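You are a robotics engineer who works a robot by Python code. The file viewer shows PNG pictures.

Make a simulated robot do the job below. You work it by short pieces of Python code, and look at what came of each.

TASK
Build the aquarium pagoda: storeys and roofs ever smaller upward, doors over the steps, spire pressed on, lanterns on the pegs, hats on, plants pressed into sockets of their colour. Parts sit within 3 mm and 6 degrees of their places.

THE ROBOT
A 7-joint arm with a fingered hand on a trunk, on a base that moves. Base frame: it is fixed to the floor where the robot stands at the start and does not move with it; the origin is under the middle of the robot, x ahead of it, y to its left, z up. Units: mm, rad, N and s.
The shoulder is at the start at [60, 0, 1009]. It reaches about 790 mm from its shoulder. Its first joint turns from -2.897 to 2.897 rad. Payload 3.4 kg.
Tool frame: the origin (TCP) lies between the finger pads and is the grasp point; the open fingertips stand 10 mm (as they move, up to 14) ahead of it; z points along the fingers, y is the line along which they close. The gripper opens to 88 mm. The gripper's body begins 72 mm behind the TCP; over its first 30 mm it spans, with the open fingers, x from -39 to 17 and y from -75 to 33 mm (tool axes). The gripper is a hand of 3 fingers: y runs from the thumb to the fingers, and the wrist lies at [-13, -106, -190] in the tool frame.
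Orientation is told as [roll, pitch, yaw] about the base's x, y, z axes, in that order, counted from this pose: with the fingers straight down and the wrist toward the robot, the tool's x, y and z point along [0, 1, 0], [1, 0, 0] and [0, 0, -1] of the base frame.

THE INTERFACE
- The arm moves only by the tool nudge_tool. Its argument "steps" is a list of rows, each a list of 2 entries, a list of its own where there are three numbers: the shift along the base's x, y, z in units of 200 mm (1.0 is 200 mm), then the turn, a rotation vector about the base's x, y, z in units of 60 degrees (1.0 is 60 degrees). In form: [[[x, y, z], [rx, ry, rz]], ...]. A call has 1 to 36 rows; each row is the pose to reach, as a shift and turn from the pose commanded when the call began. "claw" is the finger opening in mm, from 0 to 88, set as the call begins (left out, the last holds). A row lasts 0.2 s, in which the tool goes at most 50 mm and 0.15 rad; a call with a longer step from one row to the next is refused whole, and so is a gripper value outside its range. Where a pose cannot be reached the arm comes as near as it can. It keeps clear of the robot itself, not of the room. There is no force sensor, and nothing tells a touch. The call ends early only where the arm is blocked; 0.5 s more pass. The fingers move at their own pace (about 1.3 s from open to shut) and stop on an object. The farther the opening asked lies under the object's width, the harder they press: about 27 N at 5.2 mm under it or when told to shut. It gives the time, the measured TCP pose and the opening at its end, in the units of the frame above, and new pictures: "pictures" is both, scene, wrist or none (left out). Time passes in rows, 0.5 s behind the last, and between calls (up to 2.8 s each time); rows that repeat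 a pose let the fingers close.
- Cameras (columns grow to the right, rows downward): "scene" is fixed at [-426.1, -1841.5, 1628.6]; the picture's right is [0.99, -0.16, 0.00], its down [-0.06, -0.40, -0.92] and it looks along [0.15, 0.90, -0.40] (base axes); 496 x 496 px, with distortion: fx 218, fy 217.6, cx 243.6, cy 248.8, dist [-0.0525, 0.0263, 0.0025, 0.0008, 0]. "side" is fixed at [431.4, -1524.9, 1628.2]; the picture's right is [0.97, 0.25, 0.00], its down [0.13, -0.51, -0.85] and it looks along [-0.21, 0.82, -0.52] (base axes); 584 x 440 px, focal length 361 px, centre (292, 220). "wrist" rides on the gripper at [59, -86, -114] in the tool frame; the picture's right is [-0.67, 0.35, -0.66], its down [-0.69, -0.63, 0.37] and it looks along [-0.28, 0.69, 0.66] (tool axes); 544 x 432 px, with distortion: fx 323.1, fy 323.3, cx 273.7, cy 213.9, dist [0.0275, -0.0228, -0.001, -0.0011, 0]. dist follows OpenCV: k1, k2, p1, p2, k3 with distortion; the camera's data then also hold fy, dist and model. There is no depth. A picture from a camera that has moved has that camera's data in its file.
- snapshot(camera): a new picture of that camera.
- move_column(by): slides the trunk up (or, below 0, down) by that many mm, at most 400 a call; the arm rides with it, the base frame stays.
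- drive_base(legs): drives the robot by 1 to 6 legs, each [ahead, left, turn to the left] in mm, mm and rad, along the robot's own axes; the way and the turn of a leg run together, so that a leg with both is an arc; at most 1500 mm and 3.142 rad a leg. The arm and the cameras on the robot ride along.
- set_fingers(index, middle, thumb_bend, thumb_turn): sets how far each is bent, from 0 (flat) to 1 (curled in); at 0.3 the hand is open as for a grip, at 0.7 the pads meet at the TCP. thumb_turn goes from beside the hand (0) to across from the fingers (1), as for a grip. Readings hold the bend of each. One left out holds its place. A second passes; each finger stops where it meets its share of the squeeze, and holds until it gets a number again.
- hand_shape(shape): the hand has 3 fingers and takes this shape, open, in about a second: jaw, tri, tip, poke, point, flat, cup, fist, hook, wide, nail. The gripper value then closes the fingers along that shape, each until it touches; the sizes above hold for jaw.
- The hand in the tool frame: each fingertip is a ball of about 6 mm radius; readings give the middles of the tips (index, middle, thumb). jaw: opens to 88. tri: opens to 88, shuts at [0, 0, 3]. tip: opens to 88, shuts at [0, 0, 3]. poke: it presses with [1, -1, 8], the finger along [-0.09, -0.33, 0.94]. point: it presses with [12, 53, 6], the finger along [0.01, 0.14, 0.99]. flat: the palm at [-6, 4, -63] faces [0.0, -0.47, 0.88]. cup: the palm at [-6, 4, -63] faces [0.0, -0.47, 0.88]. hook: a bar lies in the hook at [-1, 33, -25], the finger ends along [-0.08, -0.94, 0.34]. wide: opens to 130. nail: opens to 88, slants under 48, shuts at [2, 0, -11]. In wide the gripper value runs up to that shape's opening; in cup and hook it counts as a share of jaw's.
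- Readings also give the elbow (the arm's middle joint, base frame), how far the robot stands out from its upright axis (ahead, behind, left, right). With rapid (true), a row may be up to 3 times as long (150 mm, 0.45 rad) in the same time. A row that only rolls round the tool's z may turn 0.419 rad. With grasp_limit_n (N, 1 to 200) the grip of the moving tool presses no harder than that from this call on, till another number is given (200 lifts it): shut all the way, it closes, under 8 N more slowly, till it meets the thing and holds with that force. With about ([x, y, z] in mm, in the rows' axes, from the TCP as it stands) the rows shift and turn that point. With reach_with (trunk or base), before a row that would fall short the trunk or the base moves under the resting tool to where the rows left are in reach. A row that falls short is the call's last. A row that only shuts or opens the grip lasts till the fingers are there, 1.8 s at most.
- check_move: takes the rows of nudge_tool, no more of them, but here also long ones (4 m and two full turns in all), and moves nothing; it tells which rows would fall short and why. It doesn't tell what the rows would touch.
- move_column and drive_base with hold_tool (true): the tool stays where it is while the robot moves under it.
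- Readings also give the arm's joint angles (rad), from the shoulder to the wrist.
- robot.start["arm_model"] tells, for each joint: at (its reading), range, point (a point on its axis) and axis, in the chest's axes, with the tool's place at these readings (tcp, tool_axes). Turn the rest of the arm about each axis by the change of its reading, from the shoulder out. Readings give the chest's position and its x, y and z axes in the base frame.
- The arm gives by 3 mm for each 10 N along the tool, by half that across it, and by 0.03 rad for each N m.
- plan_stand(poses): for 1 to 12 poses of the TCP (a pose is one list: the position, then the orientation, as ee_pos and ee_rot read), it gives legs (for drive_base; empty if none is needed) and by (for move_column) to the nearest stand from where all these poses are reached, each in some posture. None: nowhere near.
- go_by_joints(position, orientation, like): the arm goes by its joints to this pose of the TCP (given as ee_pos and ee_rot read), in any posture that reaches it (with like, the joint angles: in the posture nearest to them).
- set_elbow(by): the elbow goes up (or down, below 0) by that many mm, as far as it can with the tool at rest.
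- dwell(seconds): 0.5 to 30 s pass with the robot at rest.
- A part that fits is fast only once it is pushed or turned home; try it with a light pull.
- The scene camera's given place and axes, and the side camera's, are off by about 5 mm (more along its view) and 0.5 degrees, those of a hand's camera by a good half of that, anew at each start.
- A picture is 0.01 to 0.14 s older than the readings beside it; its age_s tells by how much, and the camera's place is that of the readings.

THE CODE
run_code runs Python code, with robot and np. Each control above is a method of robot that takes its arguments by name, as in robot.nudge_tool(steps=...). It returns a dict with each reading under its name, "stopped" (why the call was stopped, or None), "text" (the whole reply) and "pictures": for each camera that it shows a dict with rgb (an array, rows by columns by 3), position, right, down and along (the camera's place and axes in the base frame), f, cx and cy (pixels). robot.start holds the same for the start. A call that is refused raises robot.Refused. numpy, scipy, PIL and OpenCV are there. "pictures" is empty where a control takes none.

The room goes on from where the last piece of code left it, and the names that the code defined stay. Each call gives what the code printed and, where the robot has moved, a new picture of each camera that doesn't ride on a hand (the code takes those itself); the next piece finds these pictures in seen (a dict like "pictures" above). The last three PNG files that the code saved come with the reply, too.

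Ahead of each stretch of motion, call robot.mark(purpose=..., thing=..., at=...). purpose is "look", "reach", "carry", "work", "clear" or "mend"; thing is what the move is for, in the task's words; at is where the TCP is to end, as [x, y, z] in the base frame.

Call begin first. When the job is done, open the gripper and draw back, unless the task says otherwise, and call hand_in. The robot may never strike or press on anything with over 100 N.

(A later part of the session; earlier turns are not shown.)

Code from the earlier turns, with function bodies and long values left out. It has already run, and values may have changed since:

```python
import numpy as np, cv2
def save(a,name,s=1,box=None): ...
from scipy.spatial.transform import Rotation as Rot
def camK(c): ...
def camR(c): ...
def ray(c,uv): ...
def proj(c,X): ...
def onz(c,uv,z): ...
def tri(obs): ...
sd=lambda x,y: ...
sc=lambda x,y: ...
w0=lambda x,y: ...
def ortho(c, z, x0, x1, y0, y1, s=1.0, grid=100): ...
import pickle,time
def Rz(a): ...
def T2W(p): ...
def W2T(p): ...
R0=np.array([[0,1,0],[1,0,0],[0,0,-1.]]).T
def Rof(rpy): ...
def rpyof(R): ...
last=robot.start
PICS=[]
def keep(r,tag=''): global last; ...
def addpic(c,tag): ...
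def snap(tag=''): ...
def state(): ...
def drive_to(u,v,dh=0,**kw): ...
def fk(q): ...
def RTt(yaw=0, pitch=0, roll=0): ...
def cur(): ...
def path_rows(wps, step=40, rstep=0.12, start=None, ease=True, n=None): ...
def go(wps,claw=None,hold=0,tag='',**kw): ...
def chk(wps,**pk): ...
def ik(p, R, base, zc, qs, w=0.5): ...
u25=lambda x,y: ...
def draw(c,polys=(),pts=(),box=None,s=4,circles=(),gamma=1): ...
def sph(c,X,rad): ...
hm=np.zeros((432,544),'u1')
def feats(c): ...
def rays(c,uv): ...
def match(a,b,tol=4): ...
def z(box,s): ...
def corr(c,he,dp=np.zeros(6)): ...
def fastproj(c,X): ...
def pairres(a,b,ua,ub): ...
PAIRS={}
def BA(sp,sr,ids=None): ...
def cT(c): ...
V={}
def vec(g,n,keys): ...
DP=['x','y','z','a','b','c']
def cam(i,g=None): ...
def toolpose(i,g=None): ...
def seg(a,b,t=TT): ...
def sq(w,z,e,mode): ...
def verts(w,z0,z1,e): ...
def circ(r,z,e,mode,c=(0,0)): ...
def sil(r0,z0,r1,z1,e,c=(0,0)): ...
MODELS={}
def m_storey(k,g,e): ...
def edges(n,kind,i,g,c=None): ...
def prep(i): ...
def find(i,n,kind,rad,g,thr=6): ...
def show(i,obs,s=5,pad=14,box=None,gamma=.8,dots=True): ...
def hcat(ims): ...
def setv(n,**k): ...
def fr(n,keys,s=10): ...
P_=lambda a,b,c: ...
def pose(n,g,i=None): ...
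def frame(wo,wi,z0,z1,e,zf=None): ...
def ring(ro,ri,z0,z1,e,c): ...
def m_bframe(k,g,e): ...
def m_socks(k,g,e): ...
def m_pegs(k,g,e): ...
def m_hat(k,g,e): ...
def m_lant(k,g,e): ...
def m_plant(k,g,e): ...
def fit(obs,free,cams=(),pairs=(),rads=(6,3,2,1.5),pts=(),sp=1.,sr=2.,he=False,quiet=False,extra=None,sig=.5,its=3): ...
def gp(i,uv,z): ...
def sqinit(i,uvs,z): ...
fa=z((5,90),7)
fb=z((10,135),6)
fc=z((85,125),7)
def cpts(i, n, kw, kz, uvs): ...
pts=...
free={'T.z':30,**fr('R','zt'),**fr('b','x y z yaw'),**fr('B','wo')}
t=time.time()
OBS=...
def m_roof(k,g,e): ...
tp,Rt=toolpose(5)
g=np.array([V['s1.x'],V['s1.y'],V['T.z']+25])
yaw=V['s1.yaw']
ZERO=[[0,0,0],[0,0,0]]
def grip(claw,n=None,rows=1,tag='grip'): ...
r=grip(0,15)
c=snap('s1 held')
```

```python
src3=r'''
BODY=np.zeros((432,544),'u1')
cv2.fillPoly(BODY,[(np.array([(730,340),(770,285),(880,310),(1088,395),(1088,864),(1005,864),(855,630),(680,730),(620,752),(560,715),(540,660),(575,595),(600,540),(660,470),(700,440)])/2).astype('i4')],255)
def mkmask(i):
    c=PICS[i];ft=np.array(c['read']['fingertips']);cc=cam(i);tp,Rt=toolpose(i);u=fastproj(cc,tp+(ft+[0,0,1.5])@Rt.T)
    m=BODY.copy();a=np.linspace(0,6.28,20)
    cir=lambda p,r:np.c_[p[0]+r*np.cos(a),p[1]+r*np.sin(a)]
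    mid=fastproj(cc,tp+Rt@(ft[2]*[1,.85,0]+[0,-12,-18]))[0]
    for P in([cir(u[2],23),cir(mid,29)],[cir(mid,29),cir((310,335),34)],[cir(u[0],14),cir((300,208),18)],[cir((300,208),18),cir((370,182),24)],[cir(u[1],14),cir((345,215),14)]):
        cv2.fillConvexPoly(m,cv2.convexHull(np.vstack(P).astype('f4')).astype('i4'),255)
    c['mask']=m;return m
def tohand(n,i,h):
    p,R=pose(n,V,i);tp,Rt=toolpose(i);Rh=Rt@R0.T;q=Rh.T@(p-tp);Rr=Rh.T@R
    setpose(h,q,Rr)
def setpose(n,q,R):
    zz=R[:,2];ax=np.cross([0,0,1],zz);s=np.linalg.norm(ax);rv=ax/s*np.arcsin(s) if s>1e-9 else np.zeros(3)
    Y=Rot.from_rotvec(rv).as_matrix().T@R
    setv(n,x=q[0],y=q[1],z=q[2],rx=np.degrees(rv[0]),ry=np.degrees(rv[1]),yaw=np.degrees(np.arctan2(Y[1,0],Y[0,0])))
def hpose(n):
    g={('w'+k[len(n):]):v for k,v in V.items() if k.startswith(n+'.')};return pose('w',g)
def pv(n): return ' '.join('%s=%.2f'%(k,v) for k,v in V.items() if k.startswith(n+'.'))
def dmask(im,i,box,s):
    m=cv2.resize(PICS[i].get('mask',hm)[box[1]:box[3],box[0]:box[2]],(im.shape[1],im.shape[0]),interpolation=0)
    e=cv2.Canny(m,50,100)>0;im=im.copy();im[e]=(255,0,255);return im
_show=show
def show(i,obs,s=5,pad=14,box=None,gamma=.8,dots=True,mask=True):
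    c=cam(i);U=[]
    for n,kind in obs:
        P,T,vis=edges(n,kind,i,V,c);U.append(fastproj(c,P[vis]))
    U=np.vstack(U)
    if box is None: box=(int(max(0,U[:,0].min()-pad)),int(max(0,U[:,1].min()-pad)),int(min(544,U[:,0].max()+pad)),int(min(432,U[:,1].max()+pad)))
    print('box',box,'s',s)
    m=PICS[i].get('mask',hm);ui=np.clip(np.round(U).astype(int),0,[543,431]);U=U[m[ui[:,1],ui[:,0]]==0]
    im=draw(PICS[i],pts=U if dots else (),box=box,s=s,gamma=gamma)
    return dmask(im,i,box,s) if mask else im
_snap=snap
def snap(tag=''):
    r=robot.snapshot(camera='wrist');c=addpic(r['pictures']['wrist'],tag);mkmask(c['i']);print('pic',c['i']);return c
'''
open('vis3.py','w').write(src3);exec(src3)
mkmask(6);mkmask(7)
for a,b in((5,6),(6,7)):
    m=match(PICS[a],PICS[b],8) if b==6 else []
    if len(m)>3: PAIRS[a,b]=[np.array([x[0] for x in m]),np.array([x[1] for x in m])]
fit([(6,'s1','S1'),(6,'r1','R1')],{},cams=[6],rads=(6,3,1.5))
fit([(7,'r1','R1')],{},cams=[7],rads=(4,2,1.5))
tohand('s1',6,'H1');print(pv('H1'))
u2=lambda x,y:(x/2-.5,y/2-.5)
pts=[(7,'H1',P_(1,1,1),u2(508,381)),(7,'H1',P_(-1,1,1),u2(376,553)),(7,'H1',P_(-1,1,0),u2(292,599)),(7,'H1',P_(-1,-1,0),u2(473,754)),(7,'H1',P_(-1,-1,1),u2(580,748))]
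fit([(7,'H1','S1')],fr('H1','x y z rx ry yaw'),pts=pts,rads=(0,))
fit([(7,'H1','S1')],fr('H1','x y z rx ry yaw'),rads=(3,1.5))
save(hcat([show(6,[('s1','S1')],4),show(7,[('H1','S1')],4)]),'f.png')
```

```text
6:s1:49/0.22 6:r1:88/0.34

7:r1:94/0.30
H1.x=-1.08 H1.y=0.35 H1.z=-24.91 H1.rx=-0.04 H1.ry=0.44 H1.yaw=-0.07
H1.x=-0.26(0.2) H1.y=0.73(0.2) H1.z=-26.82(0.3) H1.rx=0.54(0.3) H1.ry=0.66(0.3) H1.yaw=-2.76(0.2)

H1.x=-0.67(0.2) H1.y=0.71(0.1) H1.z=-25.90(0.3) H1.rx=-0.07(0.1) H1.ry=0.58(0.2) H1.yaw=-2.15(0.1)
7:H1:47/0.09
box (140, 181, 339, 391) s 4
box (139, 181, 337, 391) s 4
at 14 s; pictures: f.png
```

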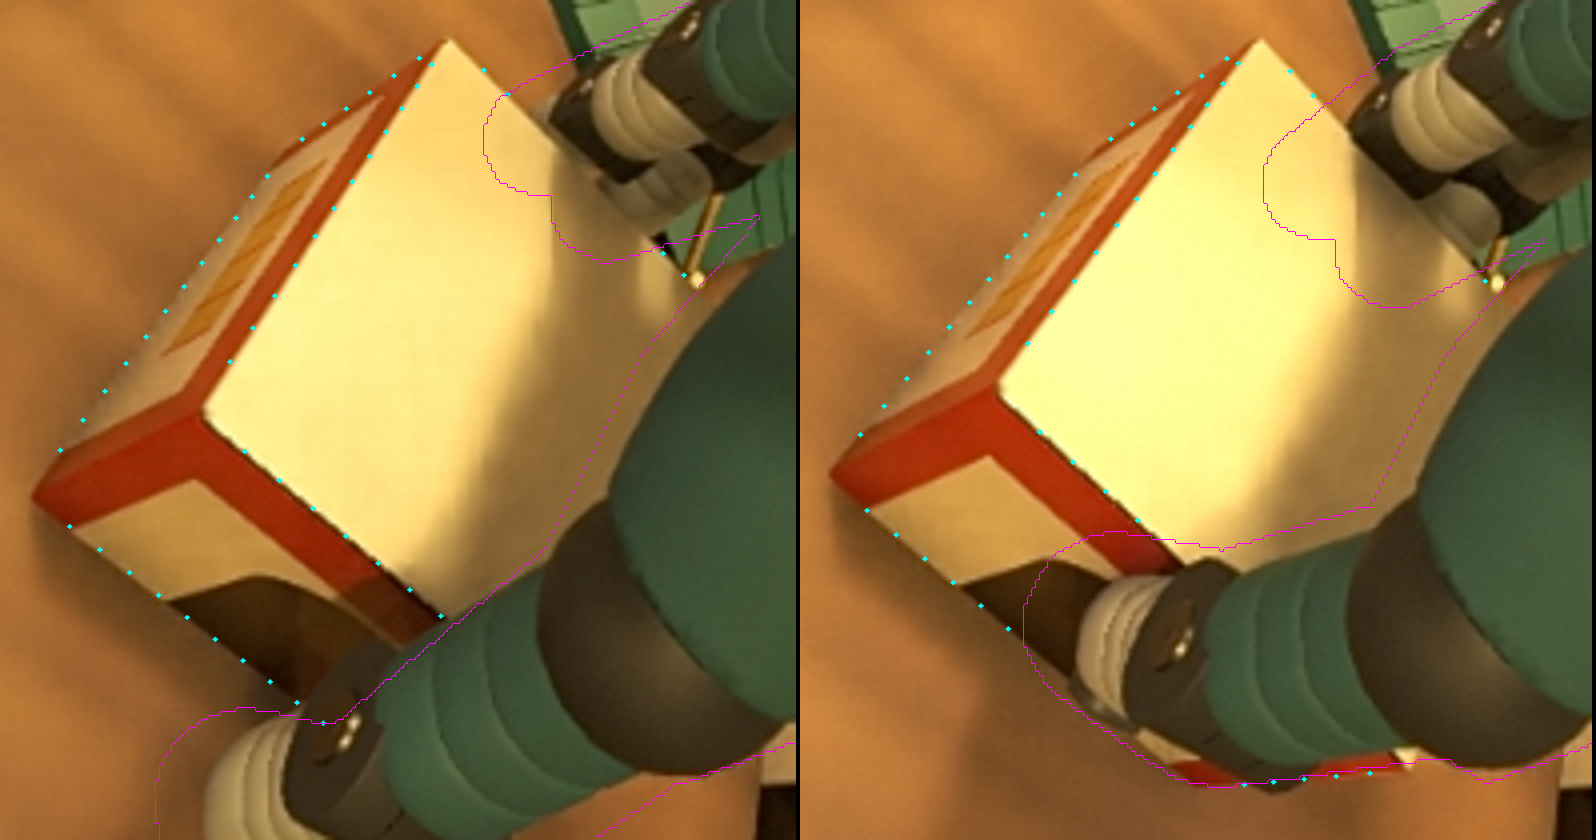

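```python
robot.mark(purpose='carry',thing='largest storey',at=T2W([727,410,829]).tolist())
p,R=cur()
go([(p+[0,0,40],R),(p+[-5,10,150],RTt(-2))])
c=snap('s1 lifted')
fit([(c['i'],'H1','S1')],fr('H1','x y z rx ry yaw'),rads=(5,3,1.5))
save(show(c['i'],[('H1','S1')],2,box=(0,0,544,432)),'f.png')
```

```text
t 15.3 tcpT [ 645.4 -517.1  962.6] rpyT(deg) [-0.1  0.1 -2.2] gap 59.8 baseT [ 207.9 -302.4] 0.3 q [-1.197, -0.852, -1.466, 1.948, -0.887, 0.759, 0.035] elbowT [ 230.5 -493.2 1182.3] chest z 1008.2
["joints allow a turn about the tool's z of: [2.793, -1.92]"]
pic 8
H1.x=-0.60(0.2) H1.y=0.91(0.1) H1.z=-25.76(0.3) H1.rx=0.28(0.1) H1.ry=0.39(0.2) H1.yaw=-1.78(0.1)
8:H1:44/0.04
box (0, 0, 544, 432) s 2
at 15 s; pictures: scene, side, f.png
```

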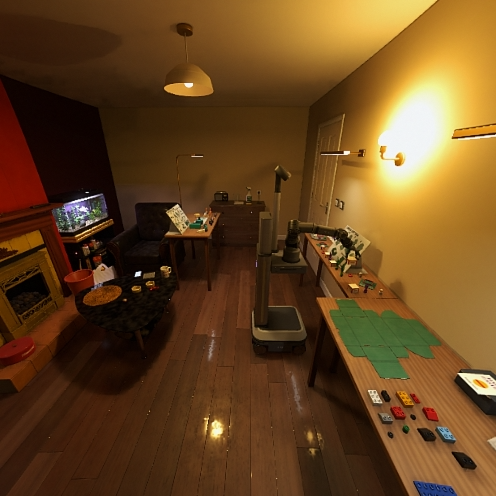

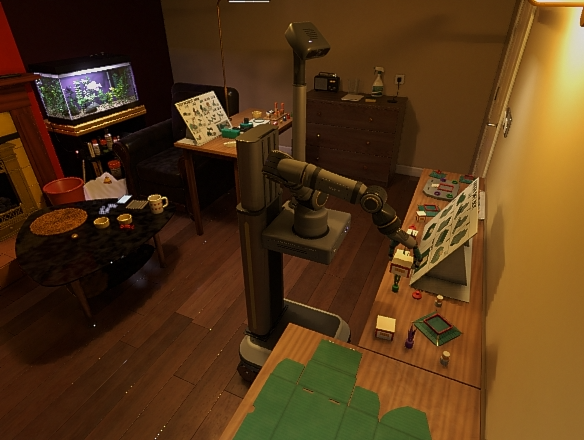

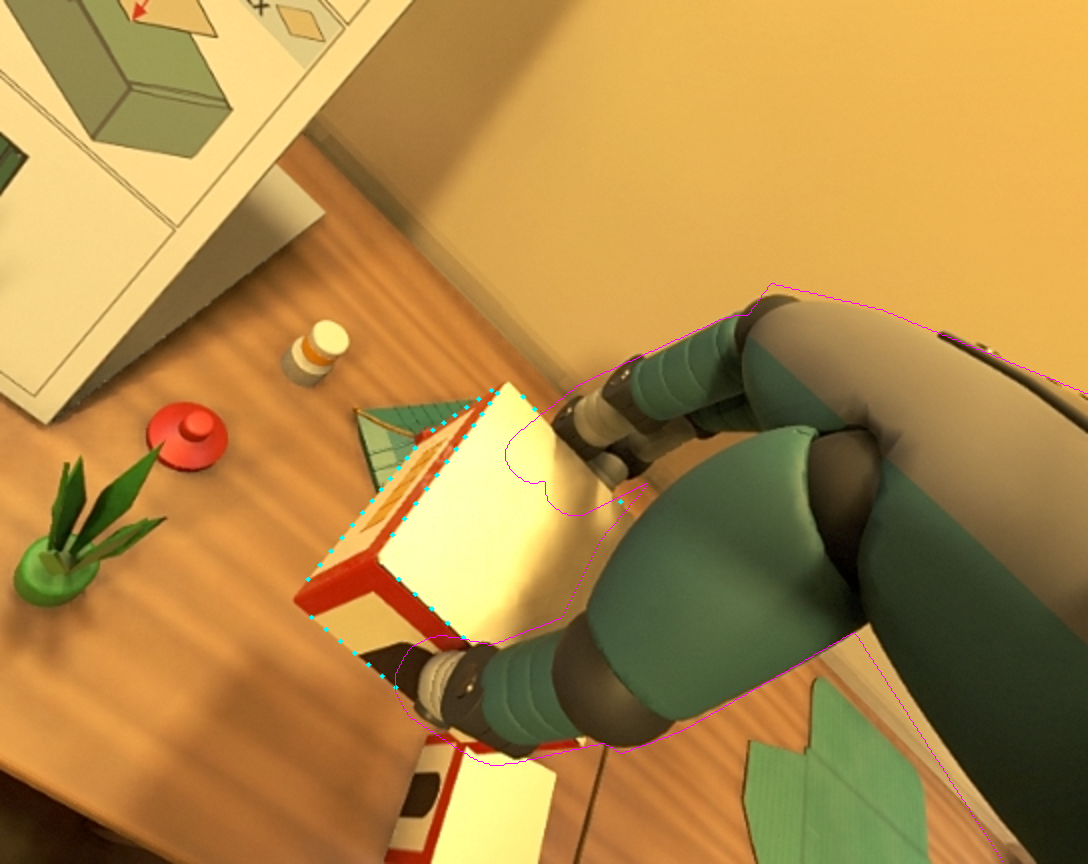

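```python
drive_to(225,330);state()
c=snap('d3');save(c['rgb'],'w1.png',2)
go([([690,335,910],RTt(-2))])
c=snap('b approach');save(c['rgb'],'w2.png',2.5)
```

```text
t 18.8 tcpT [661.2  96.9 960.9] rpyT(deg) [-0.1  0.1 -2.9] gap 56.6 baseT [224.4 316.9] -0.4 q [-1.199, -0.852, -1.468, 1.948, -0.887, 0.757, 0.035] elbowT [ 244.1  123.9 1182.1] chest z 1008.1
pic 9
t 20.9 tcpT [689.6 338.  910.5] rpyT(deg) [ 0.1  0.2 -1.9] gap 56.6 baseT [224.5 316.7] -0.4 q [-1.653, -0.225, -1.541, 2.246, -0.845, 0.354, 0.789] elbowT [ 323.3  266.1 1261.1] chest z 1008.1
["joints allow a turn about the tool's z of: [2.443, -3.491]"]
pic 10
at 21 s; pictures: scene, side, w1.png, w2.png
```

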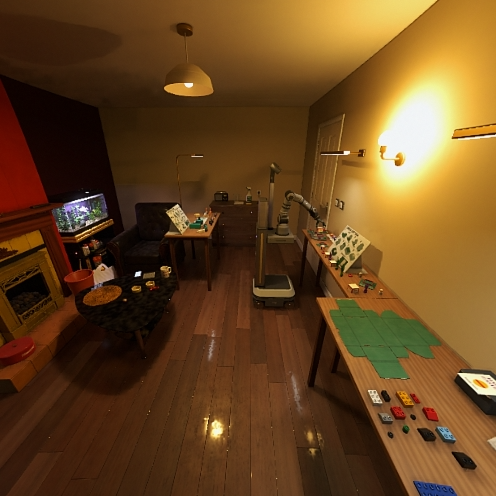

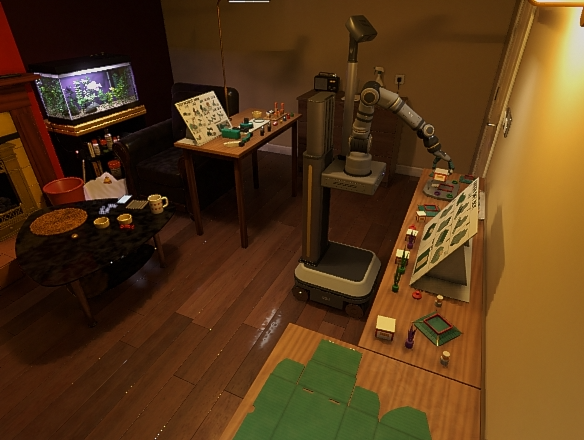

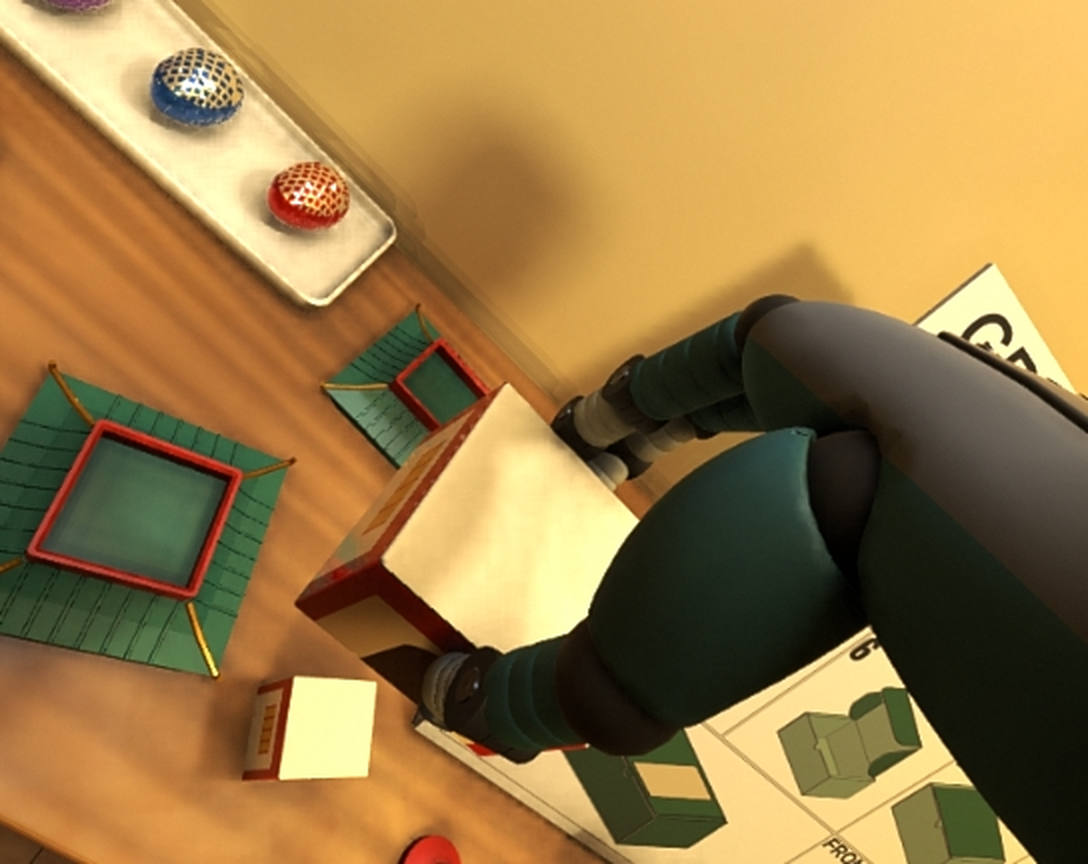

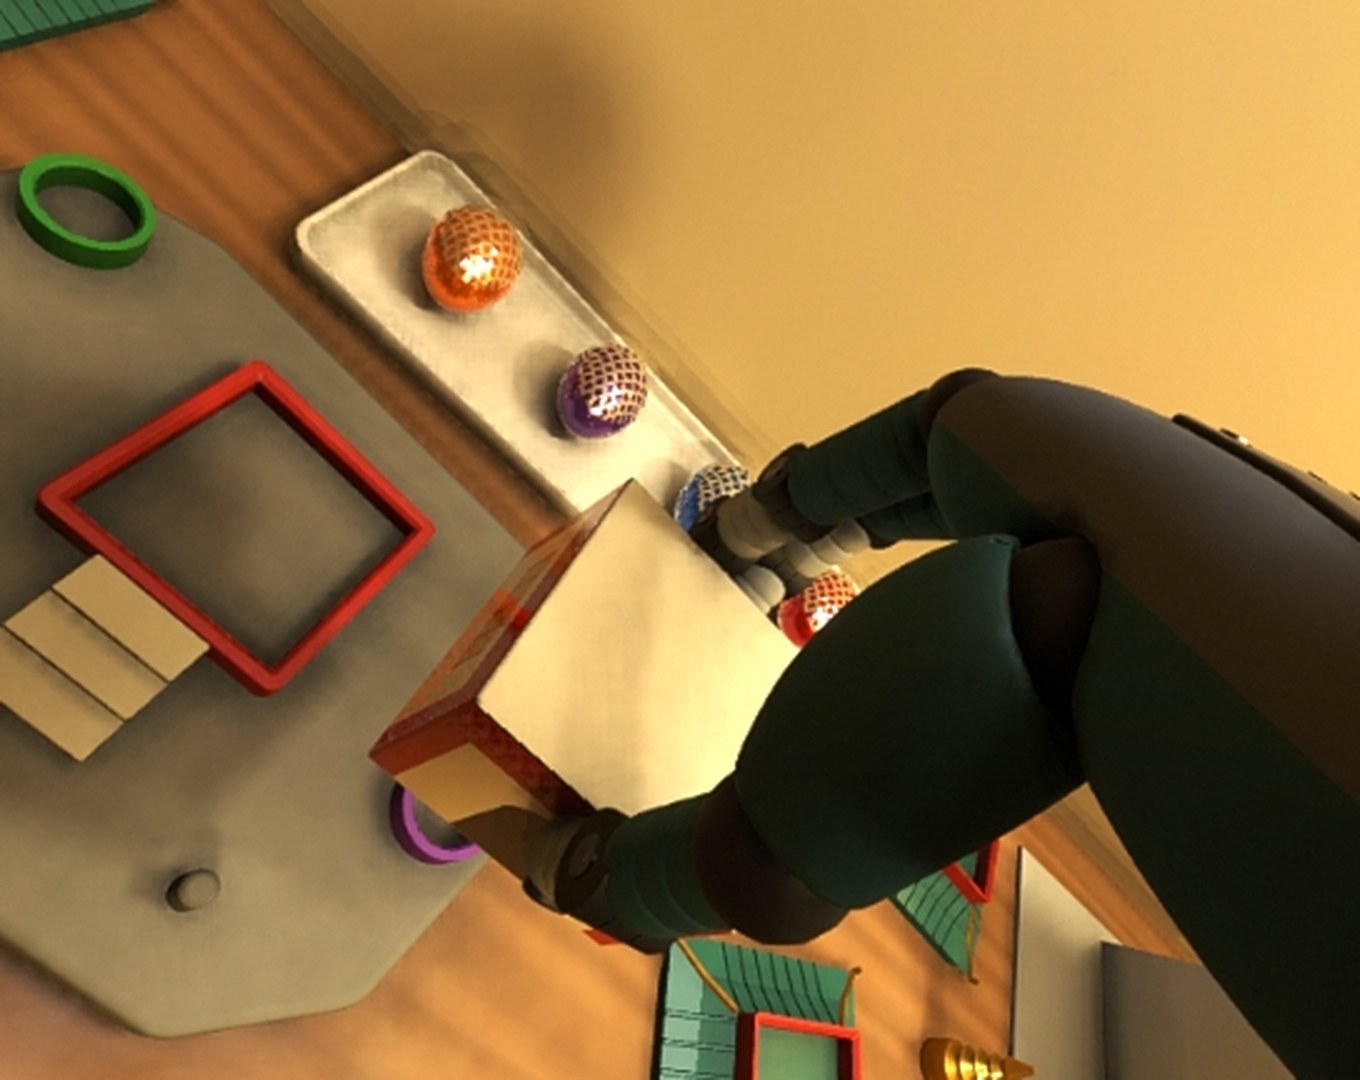

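```python
fit([(10,'H1','S1')],fr('H1','x y z rx ry yaw'),rads=(6,3,1.5))
def addmask(i,n,kind,grow=4):
    c=cam(i);P,T,vis=edges(n,kind,i,V,c);u=fastproj(c,P)
    m=np.zeros((432,544),'u1');cv2.fillConvexPoly(m,cv2.convexHull(u.astype('f4')).astype('i4'),255)
    PICS[i].setdefault('occ',{})[n]=cv2.dilate(m,np.ones((2*grow+1,)*2,'u1'))
_find=find
def find(i,n,kind,rad,g,thr=6):
    c=PICS[i];m0=c.get('mask',hm);m=m0
    if not n.startswith('H'):
        for k,o in c.get('occ',{}).items():
            if k!=n: m=m|o
    c['mask']=m
    try: return _find(i,n,kind,rad,g,thr)
    finally: c['mask']=m0
addmask(10,'H1','S1',7);addmask(9,'H1','S1',7)
print(last['fingertips'])
fit([(10,'b','B')],{},cams=[10],rads=(6,3,1.5))
fit([(9,'r2','R2'),(9,'s5','S5'),(9,'r3','R3')],{},cams=[9],rads=(6,3,1.5))
save(hcat([show(10,[('b','B')],7,dots=False),show(10,[('H1','S1')],3)]),'f.png')
```

```text
H1.x=-1.05(0.2) H1.y=0.47(0.1) H1.z=-25.56(0.4) H1.rx=0.34(0.1) H1.ry=1.13(0.2) H1.yaw=-1.29(0.2)
10:H1:44/0.10
[[5.0, 34.4, 5.0], [-9.3, 34.6, 3.5], [0.1, -31.5, 2.4]]

10:b:125/0.31

9:r2:169/0.24 9:s5:66/0.21 9:r3:92/0.14
box (6, 133, 183, 287) s 7
box (140, 181, 338, 391) s 3
at 21 s; pictures: f.png
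```

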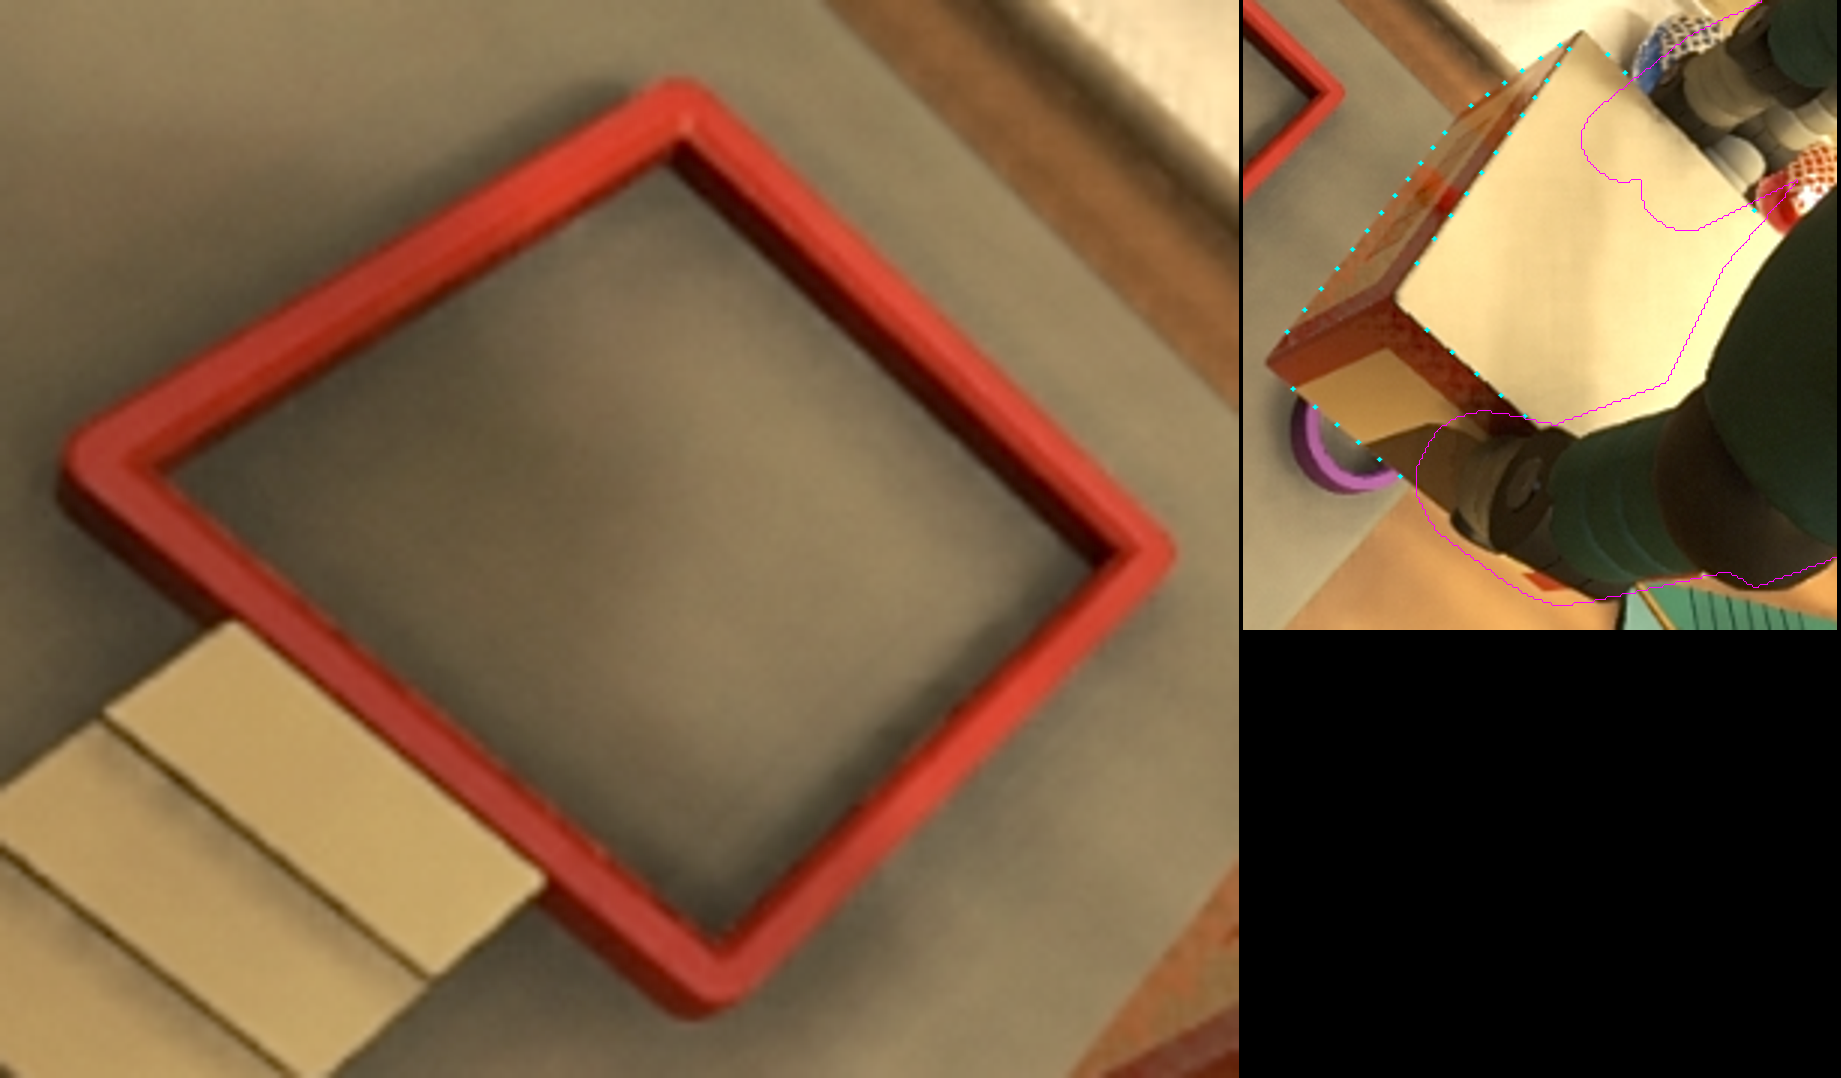

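```python
def m_steps(k,g,e):
    out=[];w=g['B.sw']/2;t=np.array([.25,.5,.75])
    for j in range(3):
        x0=g['B.sx']-j*g['B.sd'];zz=g['B.sz']-j*g['B.sh']
        for s in(1,-1):
            P,T=seg(np.array([x0,s*w,zz]),np.array([x0-g['B.sd'],s*w,zz]),t);out.append((P,T,np.ones(3,bool)))
    P,T=seg(np.array([x0-g['B.sd'],-w,zz]),np.array([x0-g['B.sd'],w,zz]));out.append((P,T,np.ones(len(P),bool)))
    P,T=seg(np.array([g['B.sx'],-w,g['B.sz']]),np.array([g['B.sx'],w,g['B.sz']]));out.append((P,T,np.ones(len(P),bool)))
    return out
MODELS['B_t']=m_steps
def m_bframe(k,g,e):
    E=sq(g['B.wo'],g['B.h'],e,'back')+sq(g['B.wo'],0,e,'front')+sq(g['B.wi'],g['B.hi'],e,'front')+sq(g['B.wi'],0,e,'back')+sq(g['B.wo'],g['B.h'],e,'front')
    P,T,v=E[6];E[6]=(P,T,v&(np.abs(P[:,1])>19))
    return E
MODELS['B']=m_bframe
setv('B',ro=15.3,ri=12.2,hs=7,sw=33,sx=-35,sd=10,sz=5.5,sh=1.8,hi=5.5)
pts=[(10,'b',lambda g:[g['B.sx'],g['B.sw']/2,g['B.sz']],u25(99,553)),(10,'b',lambda g:[g['B.sx'],-g['B.sw']/2,g['B.sz']],u25(210,645)),(10,'b',lambda g:[g['B.sx']-3*g['B.sd'],-g['B.sw']/2,g['B.sz']-2*g['B.sh']],u25(79,761))]
fit([],fr('B','sw sx sd',3),pts=pts,rads=(0,))
BO=[(i,'b',k) for i in(0,1,10) for k in('B','B_s','B_p','B_t')]+[(2,'b','B_s')]
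BF={**fr('B','wo wi h hi ro ri hs px py gx gy lx ly rp hp sw sx sd sz sh',1.)}
fit(BO,{**BF,**fr('b','x y z yaw')},cams=[10],rads=(2,1.5,1.2),quiet=True)
OBS=[o for o in OBS if o[1]!='b']+BO+[(9,'r2','R2'),(9,'s5','S5'),(9,'r3','R3'),(6,'s1','S1'),(6,'r1','R1')]
free.update(BF)
fit(OBS,free,cams=[0,1,2,3,4,5,6,9,10],pairs=list(PAIRS),rads=(1.5,1.2),he=True)
print([vec(V,'c%d'%i,DP) for i in(9,10)])
save(show(10,[('b',k) for k in('B','B_s','B_p','B_t')],4),'f.png')
```

```text
B.sw=31.67(0.3) B.sx=-34.43(0.2) B.sd=11.59(0.1)

T.z=786.46(2.1) R.zt=24.40(0.4) b.x=727.17(1.6) b.y=411.05(1.5) b.z=804.32(2.1) b.yaw=-4.37(0.1) B.wo=69.52(0.2) r1.x=779.89(1.6) r1.y=-558.14(1.6) r1.yaw=-38.32(0.2) R1.W=101.77(0.4) R1.wo=59.98(0.2) r2.x=680.72(1.5) r2.y=165.61(1.5) r2.yaw=18.55(0.1) R2.W=95.74(0.2) R2.wo=53.99(0.1) r3.x=825.85(1.6) r3.y=97.25(1.6) r3.yaw=-7.04(0.2) R3.W=89.94(0.3) R3.wo=48.09(0.2) r4.x=830.03(1.8) r4.y=599.36(1.7) r4.yaw=-1.17(0.2) R4.W=84.10(0.3) R4.wo=42.14(0.2) s1.x=649.01(1.5) s1.y=-525.45(1.5) s1.yaw=-3.64(0.1) S1.w=57.24(0.2) S1.h=36.13(0.2) s3.x=625.76(1.4) s3.y=-271.34(1.5) s3.yaw=5.16(0.3) S3.w=45.82(0.2) S3.h=35.60(0.6) s5.x=649.04(1.4) s5.y=65.02(1.5) s5.yaw=26.53(0.3) S5.w=33.79(0.1) S5.h=35.69(0.4) R.t=5.07(0.4) R.zb=16.84(0.4) R.zf=17.09(0.4) R.th=3.68(0.1) B.wi=59.90(0.2) B.h=7.57(0.2) B.hi=6.77(0.4) B.ro=13.32(0.1) B.ri=12.81(0.1) B.hs=7.46(0.2) B.px=-27.68(0.2) B.py=88.76(0.2) B.gx=30.62(0.2) B.gy=89.15(0.2) B.lx=-76.50(0.2) B.ly=52.30(0.1) B.rp=3.52(0.0) B.hp=11.12(0.2) B.sw=31.89(0.1) B.sx=-35.26(0.2) B.sd=11.20(0.1) B.sz=7.67(0.4) B.sh=2.70(0.3) he.x=-1.13(1.3) he.y=2.50(1.4) he.z=0.05(2.0) he.a=-9.29(1.1) he.b=1.86(1.0) he.c=0.59(1.4)
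1:r2:161/0.11 2:r2:168/0.10 1:r3:100/0.12 2:r3:177/0.14 4:r1:171/0.14 5:r1:93/0.18 0:r4:174/0.24 1:r4:191/0.17 2:s5:80/0.13 3:s3:83/0.09 3:s1:49/0.12 4:s1:83/0.18 5:s1:67/0.13 0:b:42/0.13 0:b:117/0.17 0:b:106/0.16 0:b:42/0.06 1:b:76/0.08 1:b:233/0.20 1:b:118/0.39 1:b:42/0.08 10:b:75/0.17 10:b:63/0.24 10:b:49/0.31 10:b:34/0.06 2:b:55/0.22 9:r2:166/0.18 9:s5:67/0.17 9:r3:92/0.12 6:s1:49/0.19 6:r1:87/0.30
[array([ 0.9,  0.3, -0.3,  0.2, -0.7, -1.2]), array([ 0.5, -0.7, -0.2, -0.9,  0.4, -0.6])]
box (0, 50, 249, 378) s 4
at 21 s; pictures: f.png
```

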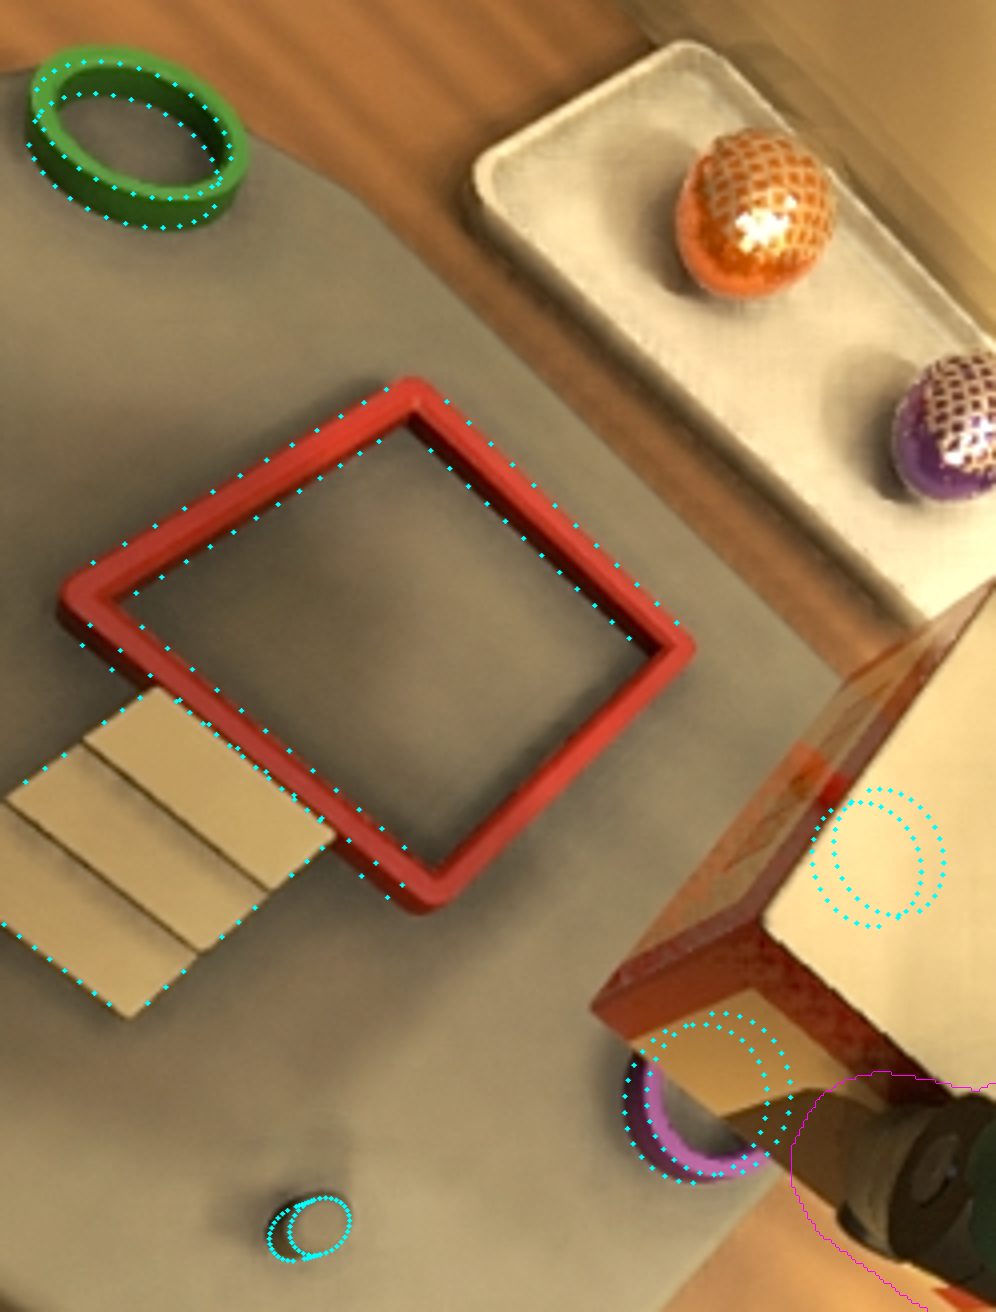

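```python
def ring(ro,ri,z0,z1,e,c):
    return circ(ro,z1,e,'all',c)+circ(ro,z0,e,'front',c)+circ(ri,z1,e,'all',c)+circ(ri,z0,e,'back',c)
setv('B',ro=15.2,ri=12.2,hs=7.3,px=-26.5,gx=31.8,py=89.3,gy=89.3)
fit([(i,'b','B_s') for i in(0,1,2,10)],fr('B','ro ri hs px py gx gy',.5),rads=(1,1,1))
fit([(10,'H1','S1')],fr('H1','x y z rx ry yaw'),rads=(1.5,))
def tool_for(h,p,R):
    # tool pose that puts the held part h at pose (p,R)
    q,Rq=hpose(h);Rh=R@Rq.T;return np.array(p)-Rh@q,Rh@R0
def held_at(h,i):
    return pose(h,V,i)
pb,Rb=pose('b',V)
tg,Rg=tool_for('H1',pb+[0,0,20],Rb)
print(tg,np.degrees(rpyof(Rg)))
go([(tg+[-5,-12,22],Rg),(tg,Rg)],start=toolpose(10),step=30)
c=snap('s1 hover');i=c['i']
fit([(i,'H1','S1')],fr('H1','x y z rx ry yaw'),rads=(3,1.5));addmask(i,'H1','S1',6)
BK=('B','B_s','B_p','B_t')
fit([(i,'b',k) for k in BK],{},cams=[i],rads=(6,3,1.5,1.2))
def err(h,i,p,R):
    q,Rq=held_at(h,i);print('held - target',q-p,'rot',np.degrees(Rot.from_matrix(Rq@R.T).as_rotvec()),'cam corr',vec(V,'c%d'%i,DP))
err('H1',i,pb,Rb)
save(show(i,[('b',k) for k in BK]+[('H1','S1')],3,box=(0,60,380,432)),'f.png')
```

```text
B.ro=14.69(0.0) B.ri=11.59(0.0) B.hs=8.51(0.1) B.px=-26.15(0.1) B.py=88.90(0.1) B.gx=31.95(0.1) B.gy=88.99(0.0)
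0:b:155/0.18 1:b:365/0.15 2:b:84/0.29 10:b:105/0.30
H1.x=-0.96(0.2) H1.y=0.61(0.1) H1.z=-25.29(0.4) H1.rx=0.32(0.1) H1.ry=1.03(0.2) H1.yaw=-1.30(0.1)
10:H1:43/0.09
[727.6 410.6 849.6] [-0.3 -1.  -3.1]
t 23.0 tcpT [726.7 410.6 847.8] rpyT(deg) [-0.4 -1.2 -3.1] gap 56.6 baseT [224.5 316.7] -0.4 q [-2.482, -0.531, -2.108, 2.119, -1.611, 0.569, 1.588] elbowT [ 419.   249.6 1224.3] chest z 1007.9
["joints allow a turn about the tool's z of: [1.745, -0.349]"]
pic 11
H1.x=-1.30(0.2) H1.y=0.66(0.1) H1.z=-25.15(0.4) H1.rx=0.27(0.1) H1.ry=1.24(0.2) H1.yaw=-1.44(0.1)
11:H1:43/0.06

11:b:50/0.39 11:b:183/0.28 11:b:29/0.21
held - target [-0.8  0.2 20.5] rot [-0.2 -0.1 -0.4] cam corr [ 0.1  2.   0.9 -1.8 -0.6 -0.1]
box (0, 60, 380, 432) s 3
at 23 s; pictures: scene, side, f.png
```

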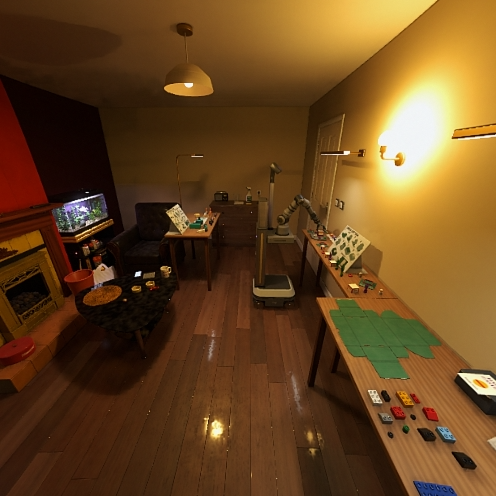

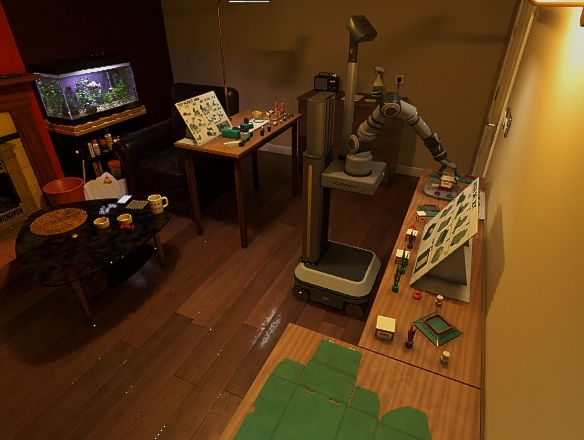

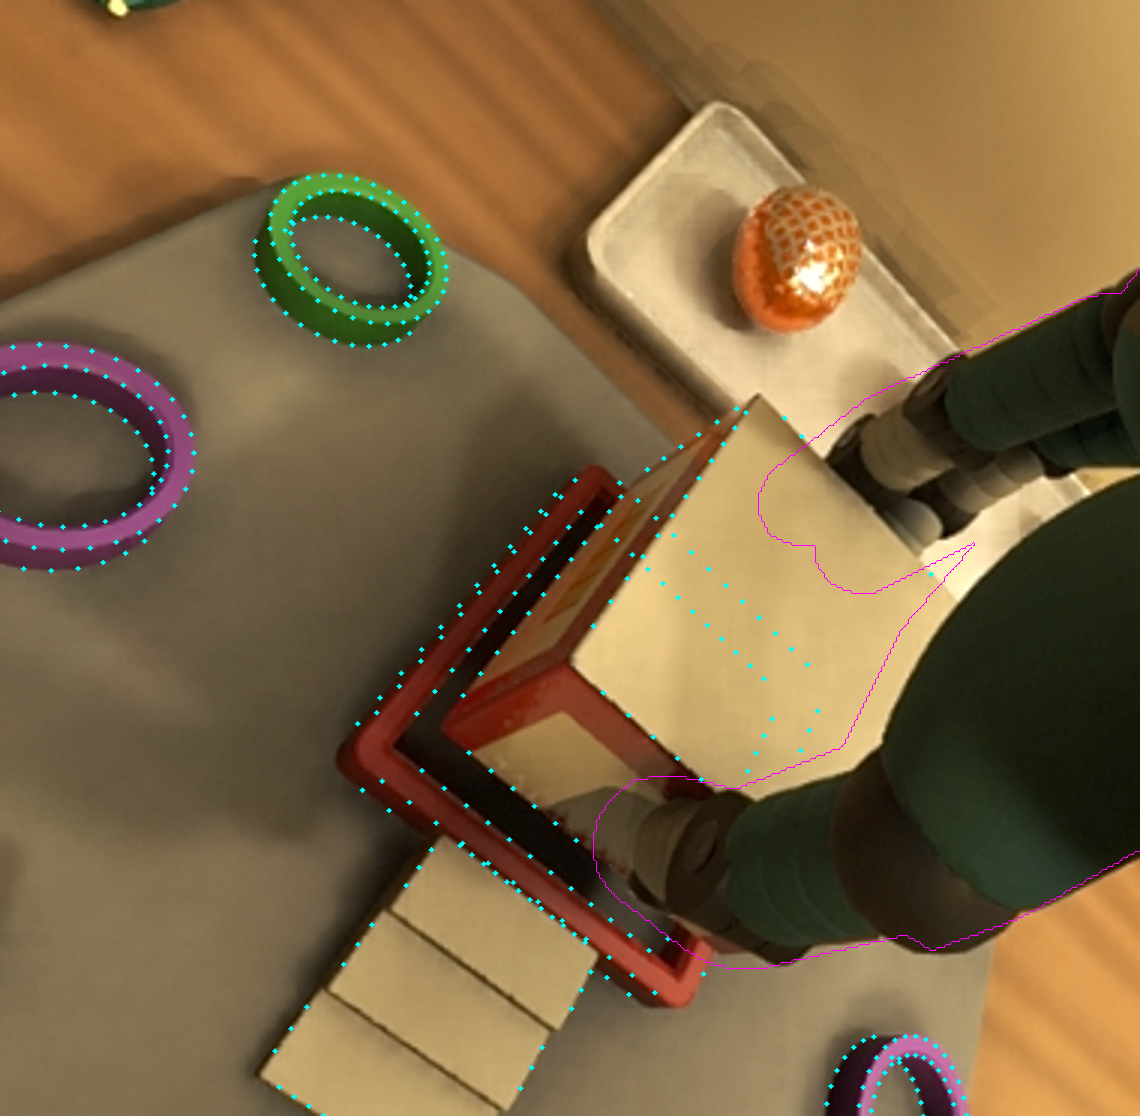

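```python
tg,Rg=tool_for('H1',pb+[0,0,0.3],Rb)
go([(tg+[0,0,10],Rg),(tg,Rg)],start=toolpose(i),n=3)
c=snap('s1 down');i=c['i']
fit([(i,'H1','S1')],fr('H1','x y z rx ry yaw'),rads=(3,1.5));addmask(i,'H1','S1',6)
fit([(i,'b',k) for k in BK],{},cams=[i],rads=(6,3,1.5,1.2))
err('H1',i,pb,Rb)
save(show(i,[('b',k) for k in BK]+[('H1','S1')],4,box=(80,150,340,400),dots=False,mask=False),'f.png')
```

```text
t 23.9 tcpT [726.3 409.1 828.5] rpyT(deg) [-0.4 -1.3 -2.7] gap 56.6 baseT [224.4 316.6] -0.4 q [-2.473, -0.634, -2.101, 2.121, -1.756, 0.618, 1.662] elbowT [ 436.1  234.  1211.7] chest z 1007.8
["joints allow a turn about the tool's z of: [1.745, -0.349]"]
pic 12
H1.x=-1.68(0.2) H1.y=1.09(0.1) H1.z=-24.67(0.4) H1.rx=0.77(0.1) H1.ry=1.57(0.2) H1.yaw=-1.61(0.1)
12:H1:44/0.07

12:b:31/0.20 12:b:188/0.34 12:b:28/0.13
held - target [-0.2 -0.3  1.2] rot [0.3 0.3 0. ] cam corr [ 1.1  0.3  0.4 -2.1 -1.2 -1.8]
box (80, 150, 340, 400) s 4
at 24 s; pictures: scene, side, f.png
```

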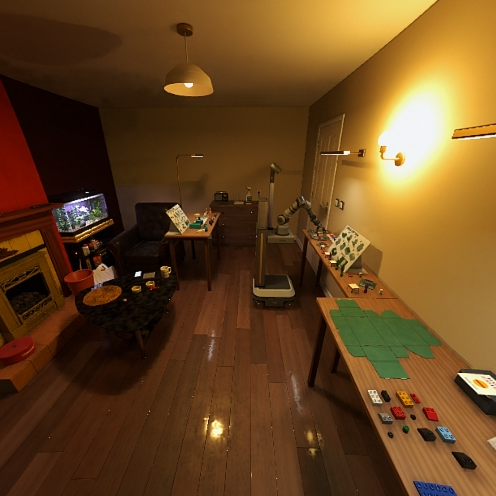

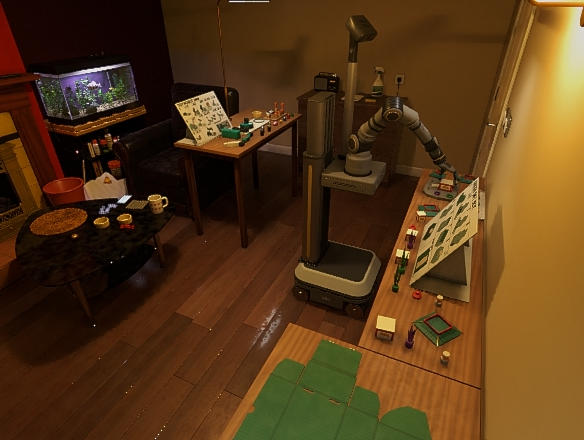

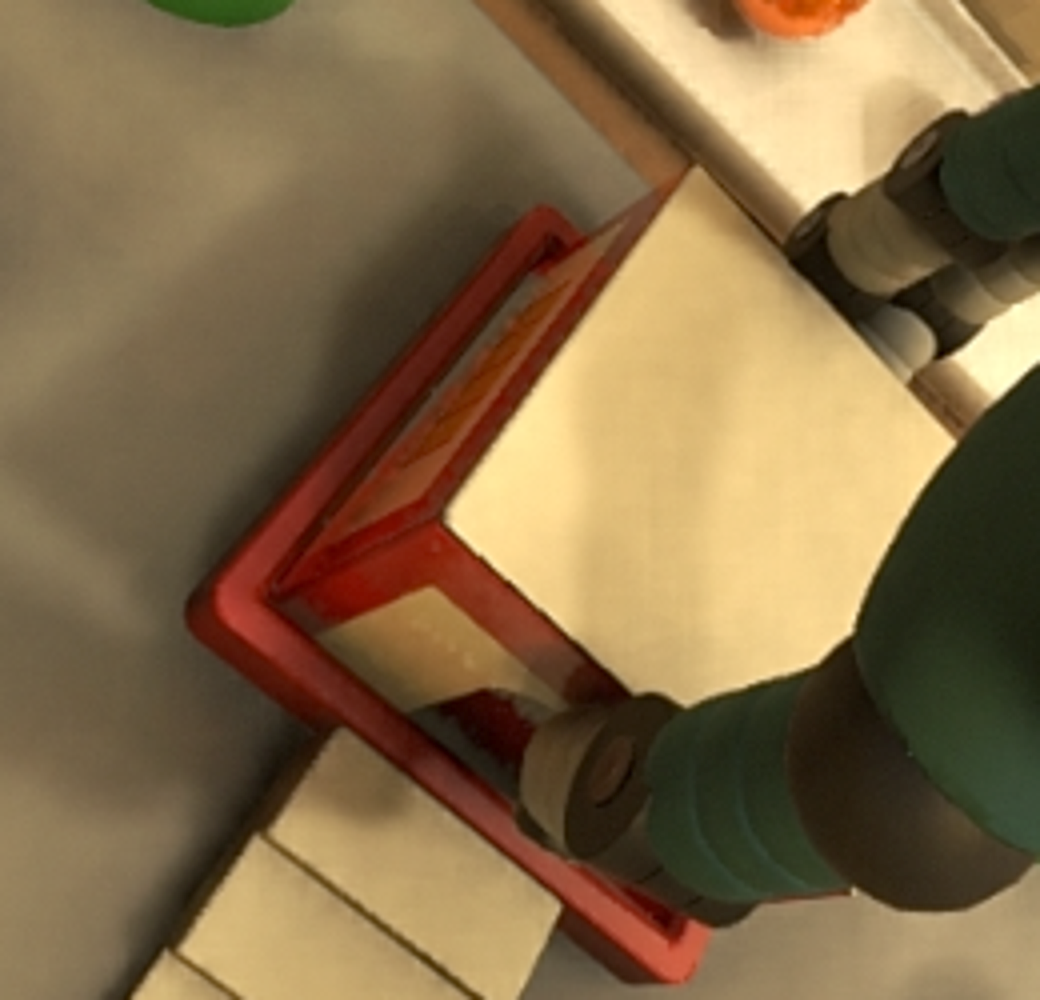

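```python
def release_rows(wps,wait=2,**pk):
    return [ZERO]*wait+path_rows(wps,**pk)
def run(rows,claw=None,tag='',**kw):
    if claw is not None: kw['claw']=claw
    r=keep(robot.nudge_tool(steps=rows,**kw),tag);state();return r
p,R=cur()
robot.mark(purpose='clear',thing='largest storey',at=T2W([715,375,900]).tolist())
run(release_rows([(p+[0,0,35],R),([715,375,900],RTt(-8))]),claw=78)
c=snap('s1 placed');i=c['i']
setv('p1',x=pb[0],y=pb[1],z=pb[2],yaw=V['b.yaw'],rx=0,ry=0)
addmask(i,'p1','S1',3)
MODELS['S1t']=lambda k,g,e:sq(g['S1.w'],g['S1.h'],e,'all')+verts(g['S1.w'],12,g['S1.h'],e)
fit([(i,'b',k) for k in BK],{},cams=[i],rads=(6,3,1.5,1.2))
fit([(i,'p1','S1t')],fr('p1','x y z yaw rx ry',3),rads=(3,1.5,1.2));print(pb)
cc=cam(i);tp,Rt=toolpose(i)
def sphp(cc,X,rad):
    d=X-cc['position'];d/=np.linalg.norm(d);a=np.cross(d,[0,0,1.]);a/=np.linalg.norm(a);b=np.cross(d,a)
    t=np.linspace(0,2*np.pi,41);return fastproj(cc,X+rad*(np.outer(np.cos(t),a)+np.outer(np.sin(t),b)))
pl=[sphp(cc,tp+Rt@np.array(t),6) for t in last['fingertips']]
save(hcat([draw(c,pl,box=(255,180,345,260),s=8,gamma=.5),draw(c,pl,box=(170,335,260,425),s=8,gamma=.5)]),'g.png')
save(show(i,[('b',k) for k in BK]+[('p1','S1t')],2,box=(0,0,544,432)),'f.png')
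```

```text
t 26.5 tcpT [714.8 378.1 899.2] rpyT(deg) [ 0.1  0.3 -7.8] gap 78.4 baseT [224.5 316.7] -0.4 q [-2.15, -0.408, -1.833, 2.131, -1.269, 0.593, 1.302] elbowT [ 374.   243.8 1245.2] chest z 1007.4
pic 13

13:b:17/0.43 13:b:187/0.21 13:b:42/0.05
p1.x=727.40(0.2) p1.y=410.71(0.3) p1.z=805.07(0.3) p1.yaw=-4.53(0.2) p1.rx=0.31(0.5) p1.ry=0.34(0.3)
13:p1:60/0.09
[727.2 411.1 804.3]
box (0, 0, 544, 432) s 2
at 26 s; pictures: scene, side, g.png, f.png
```

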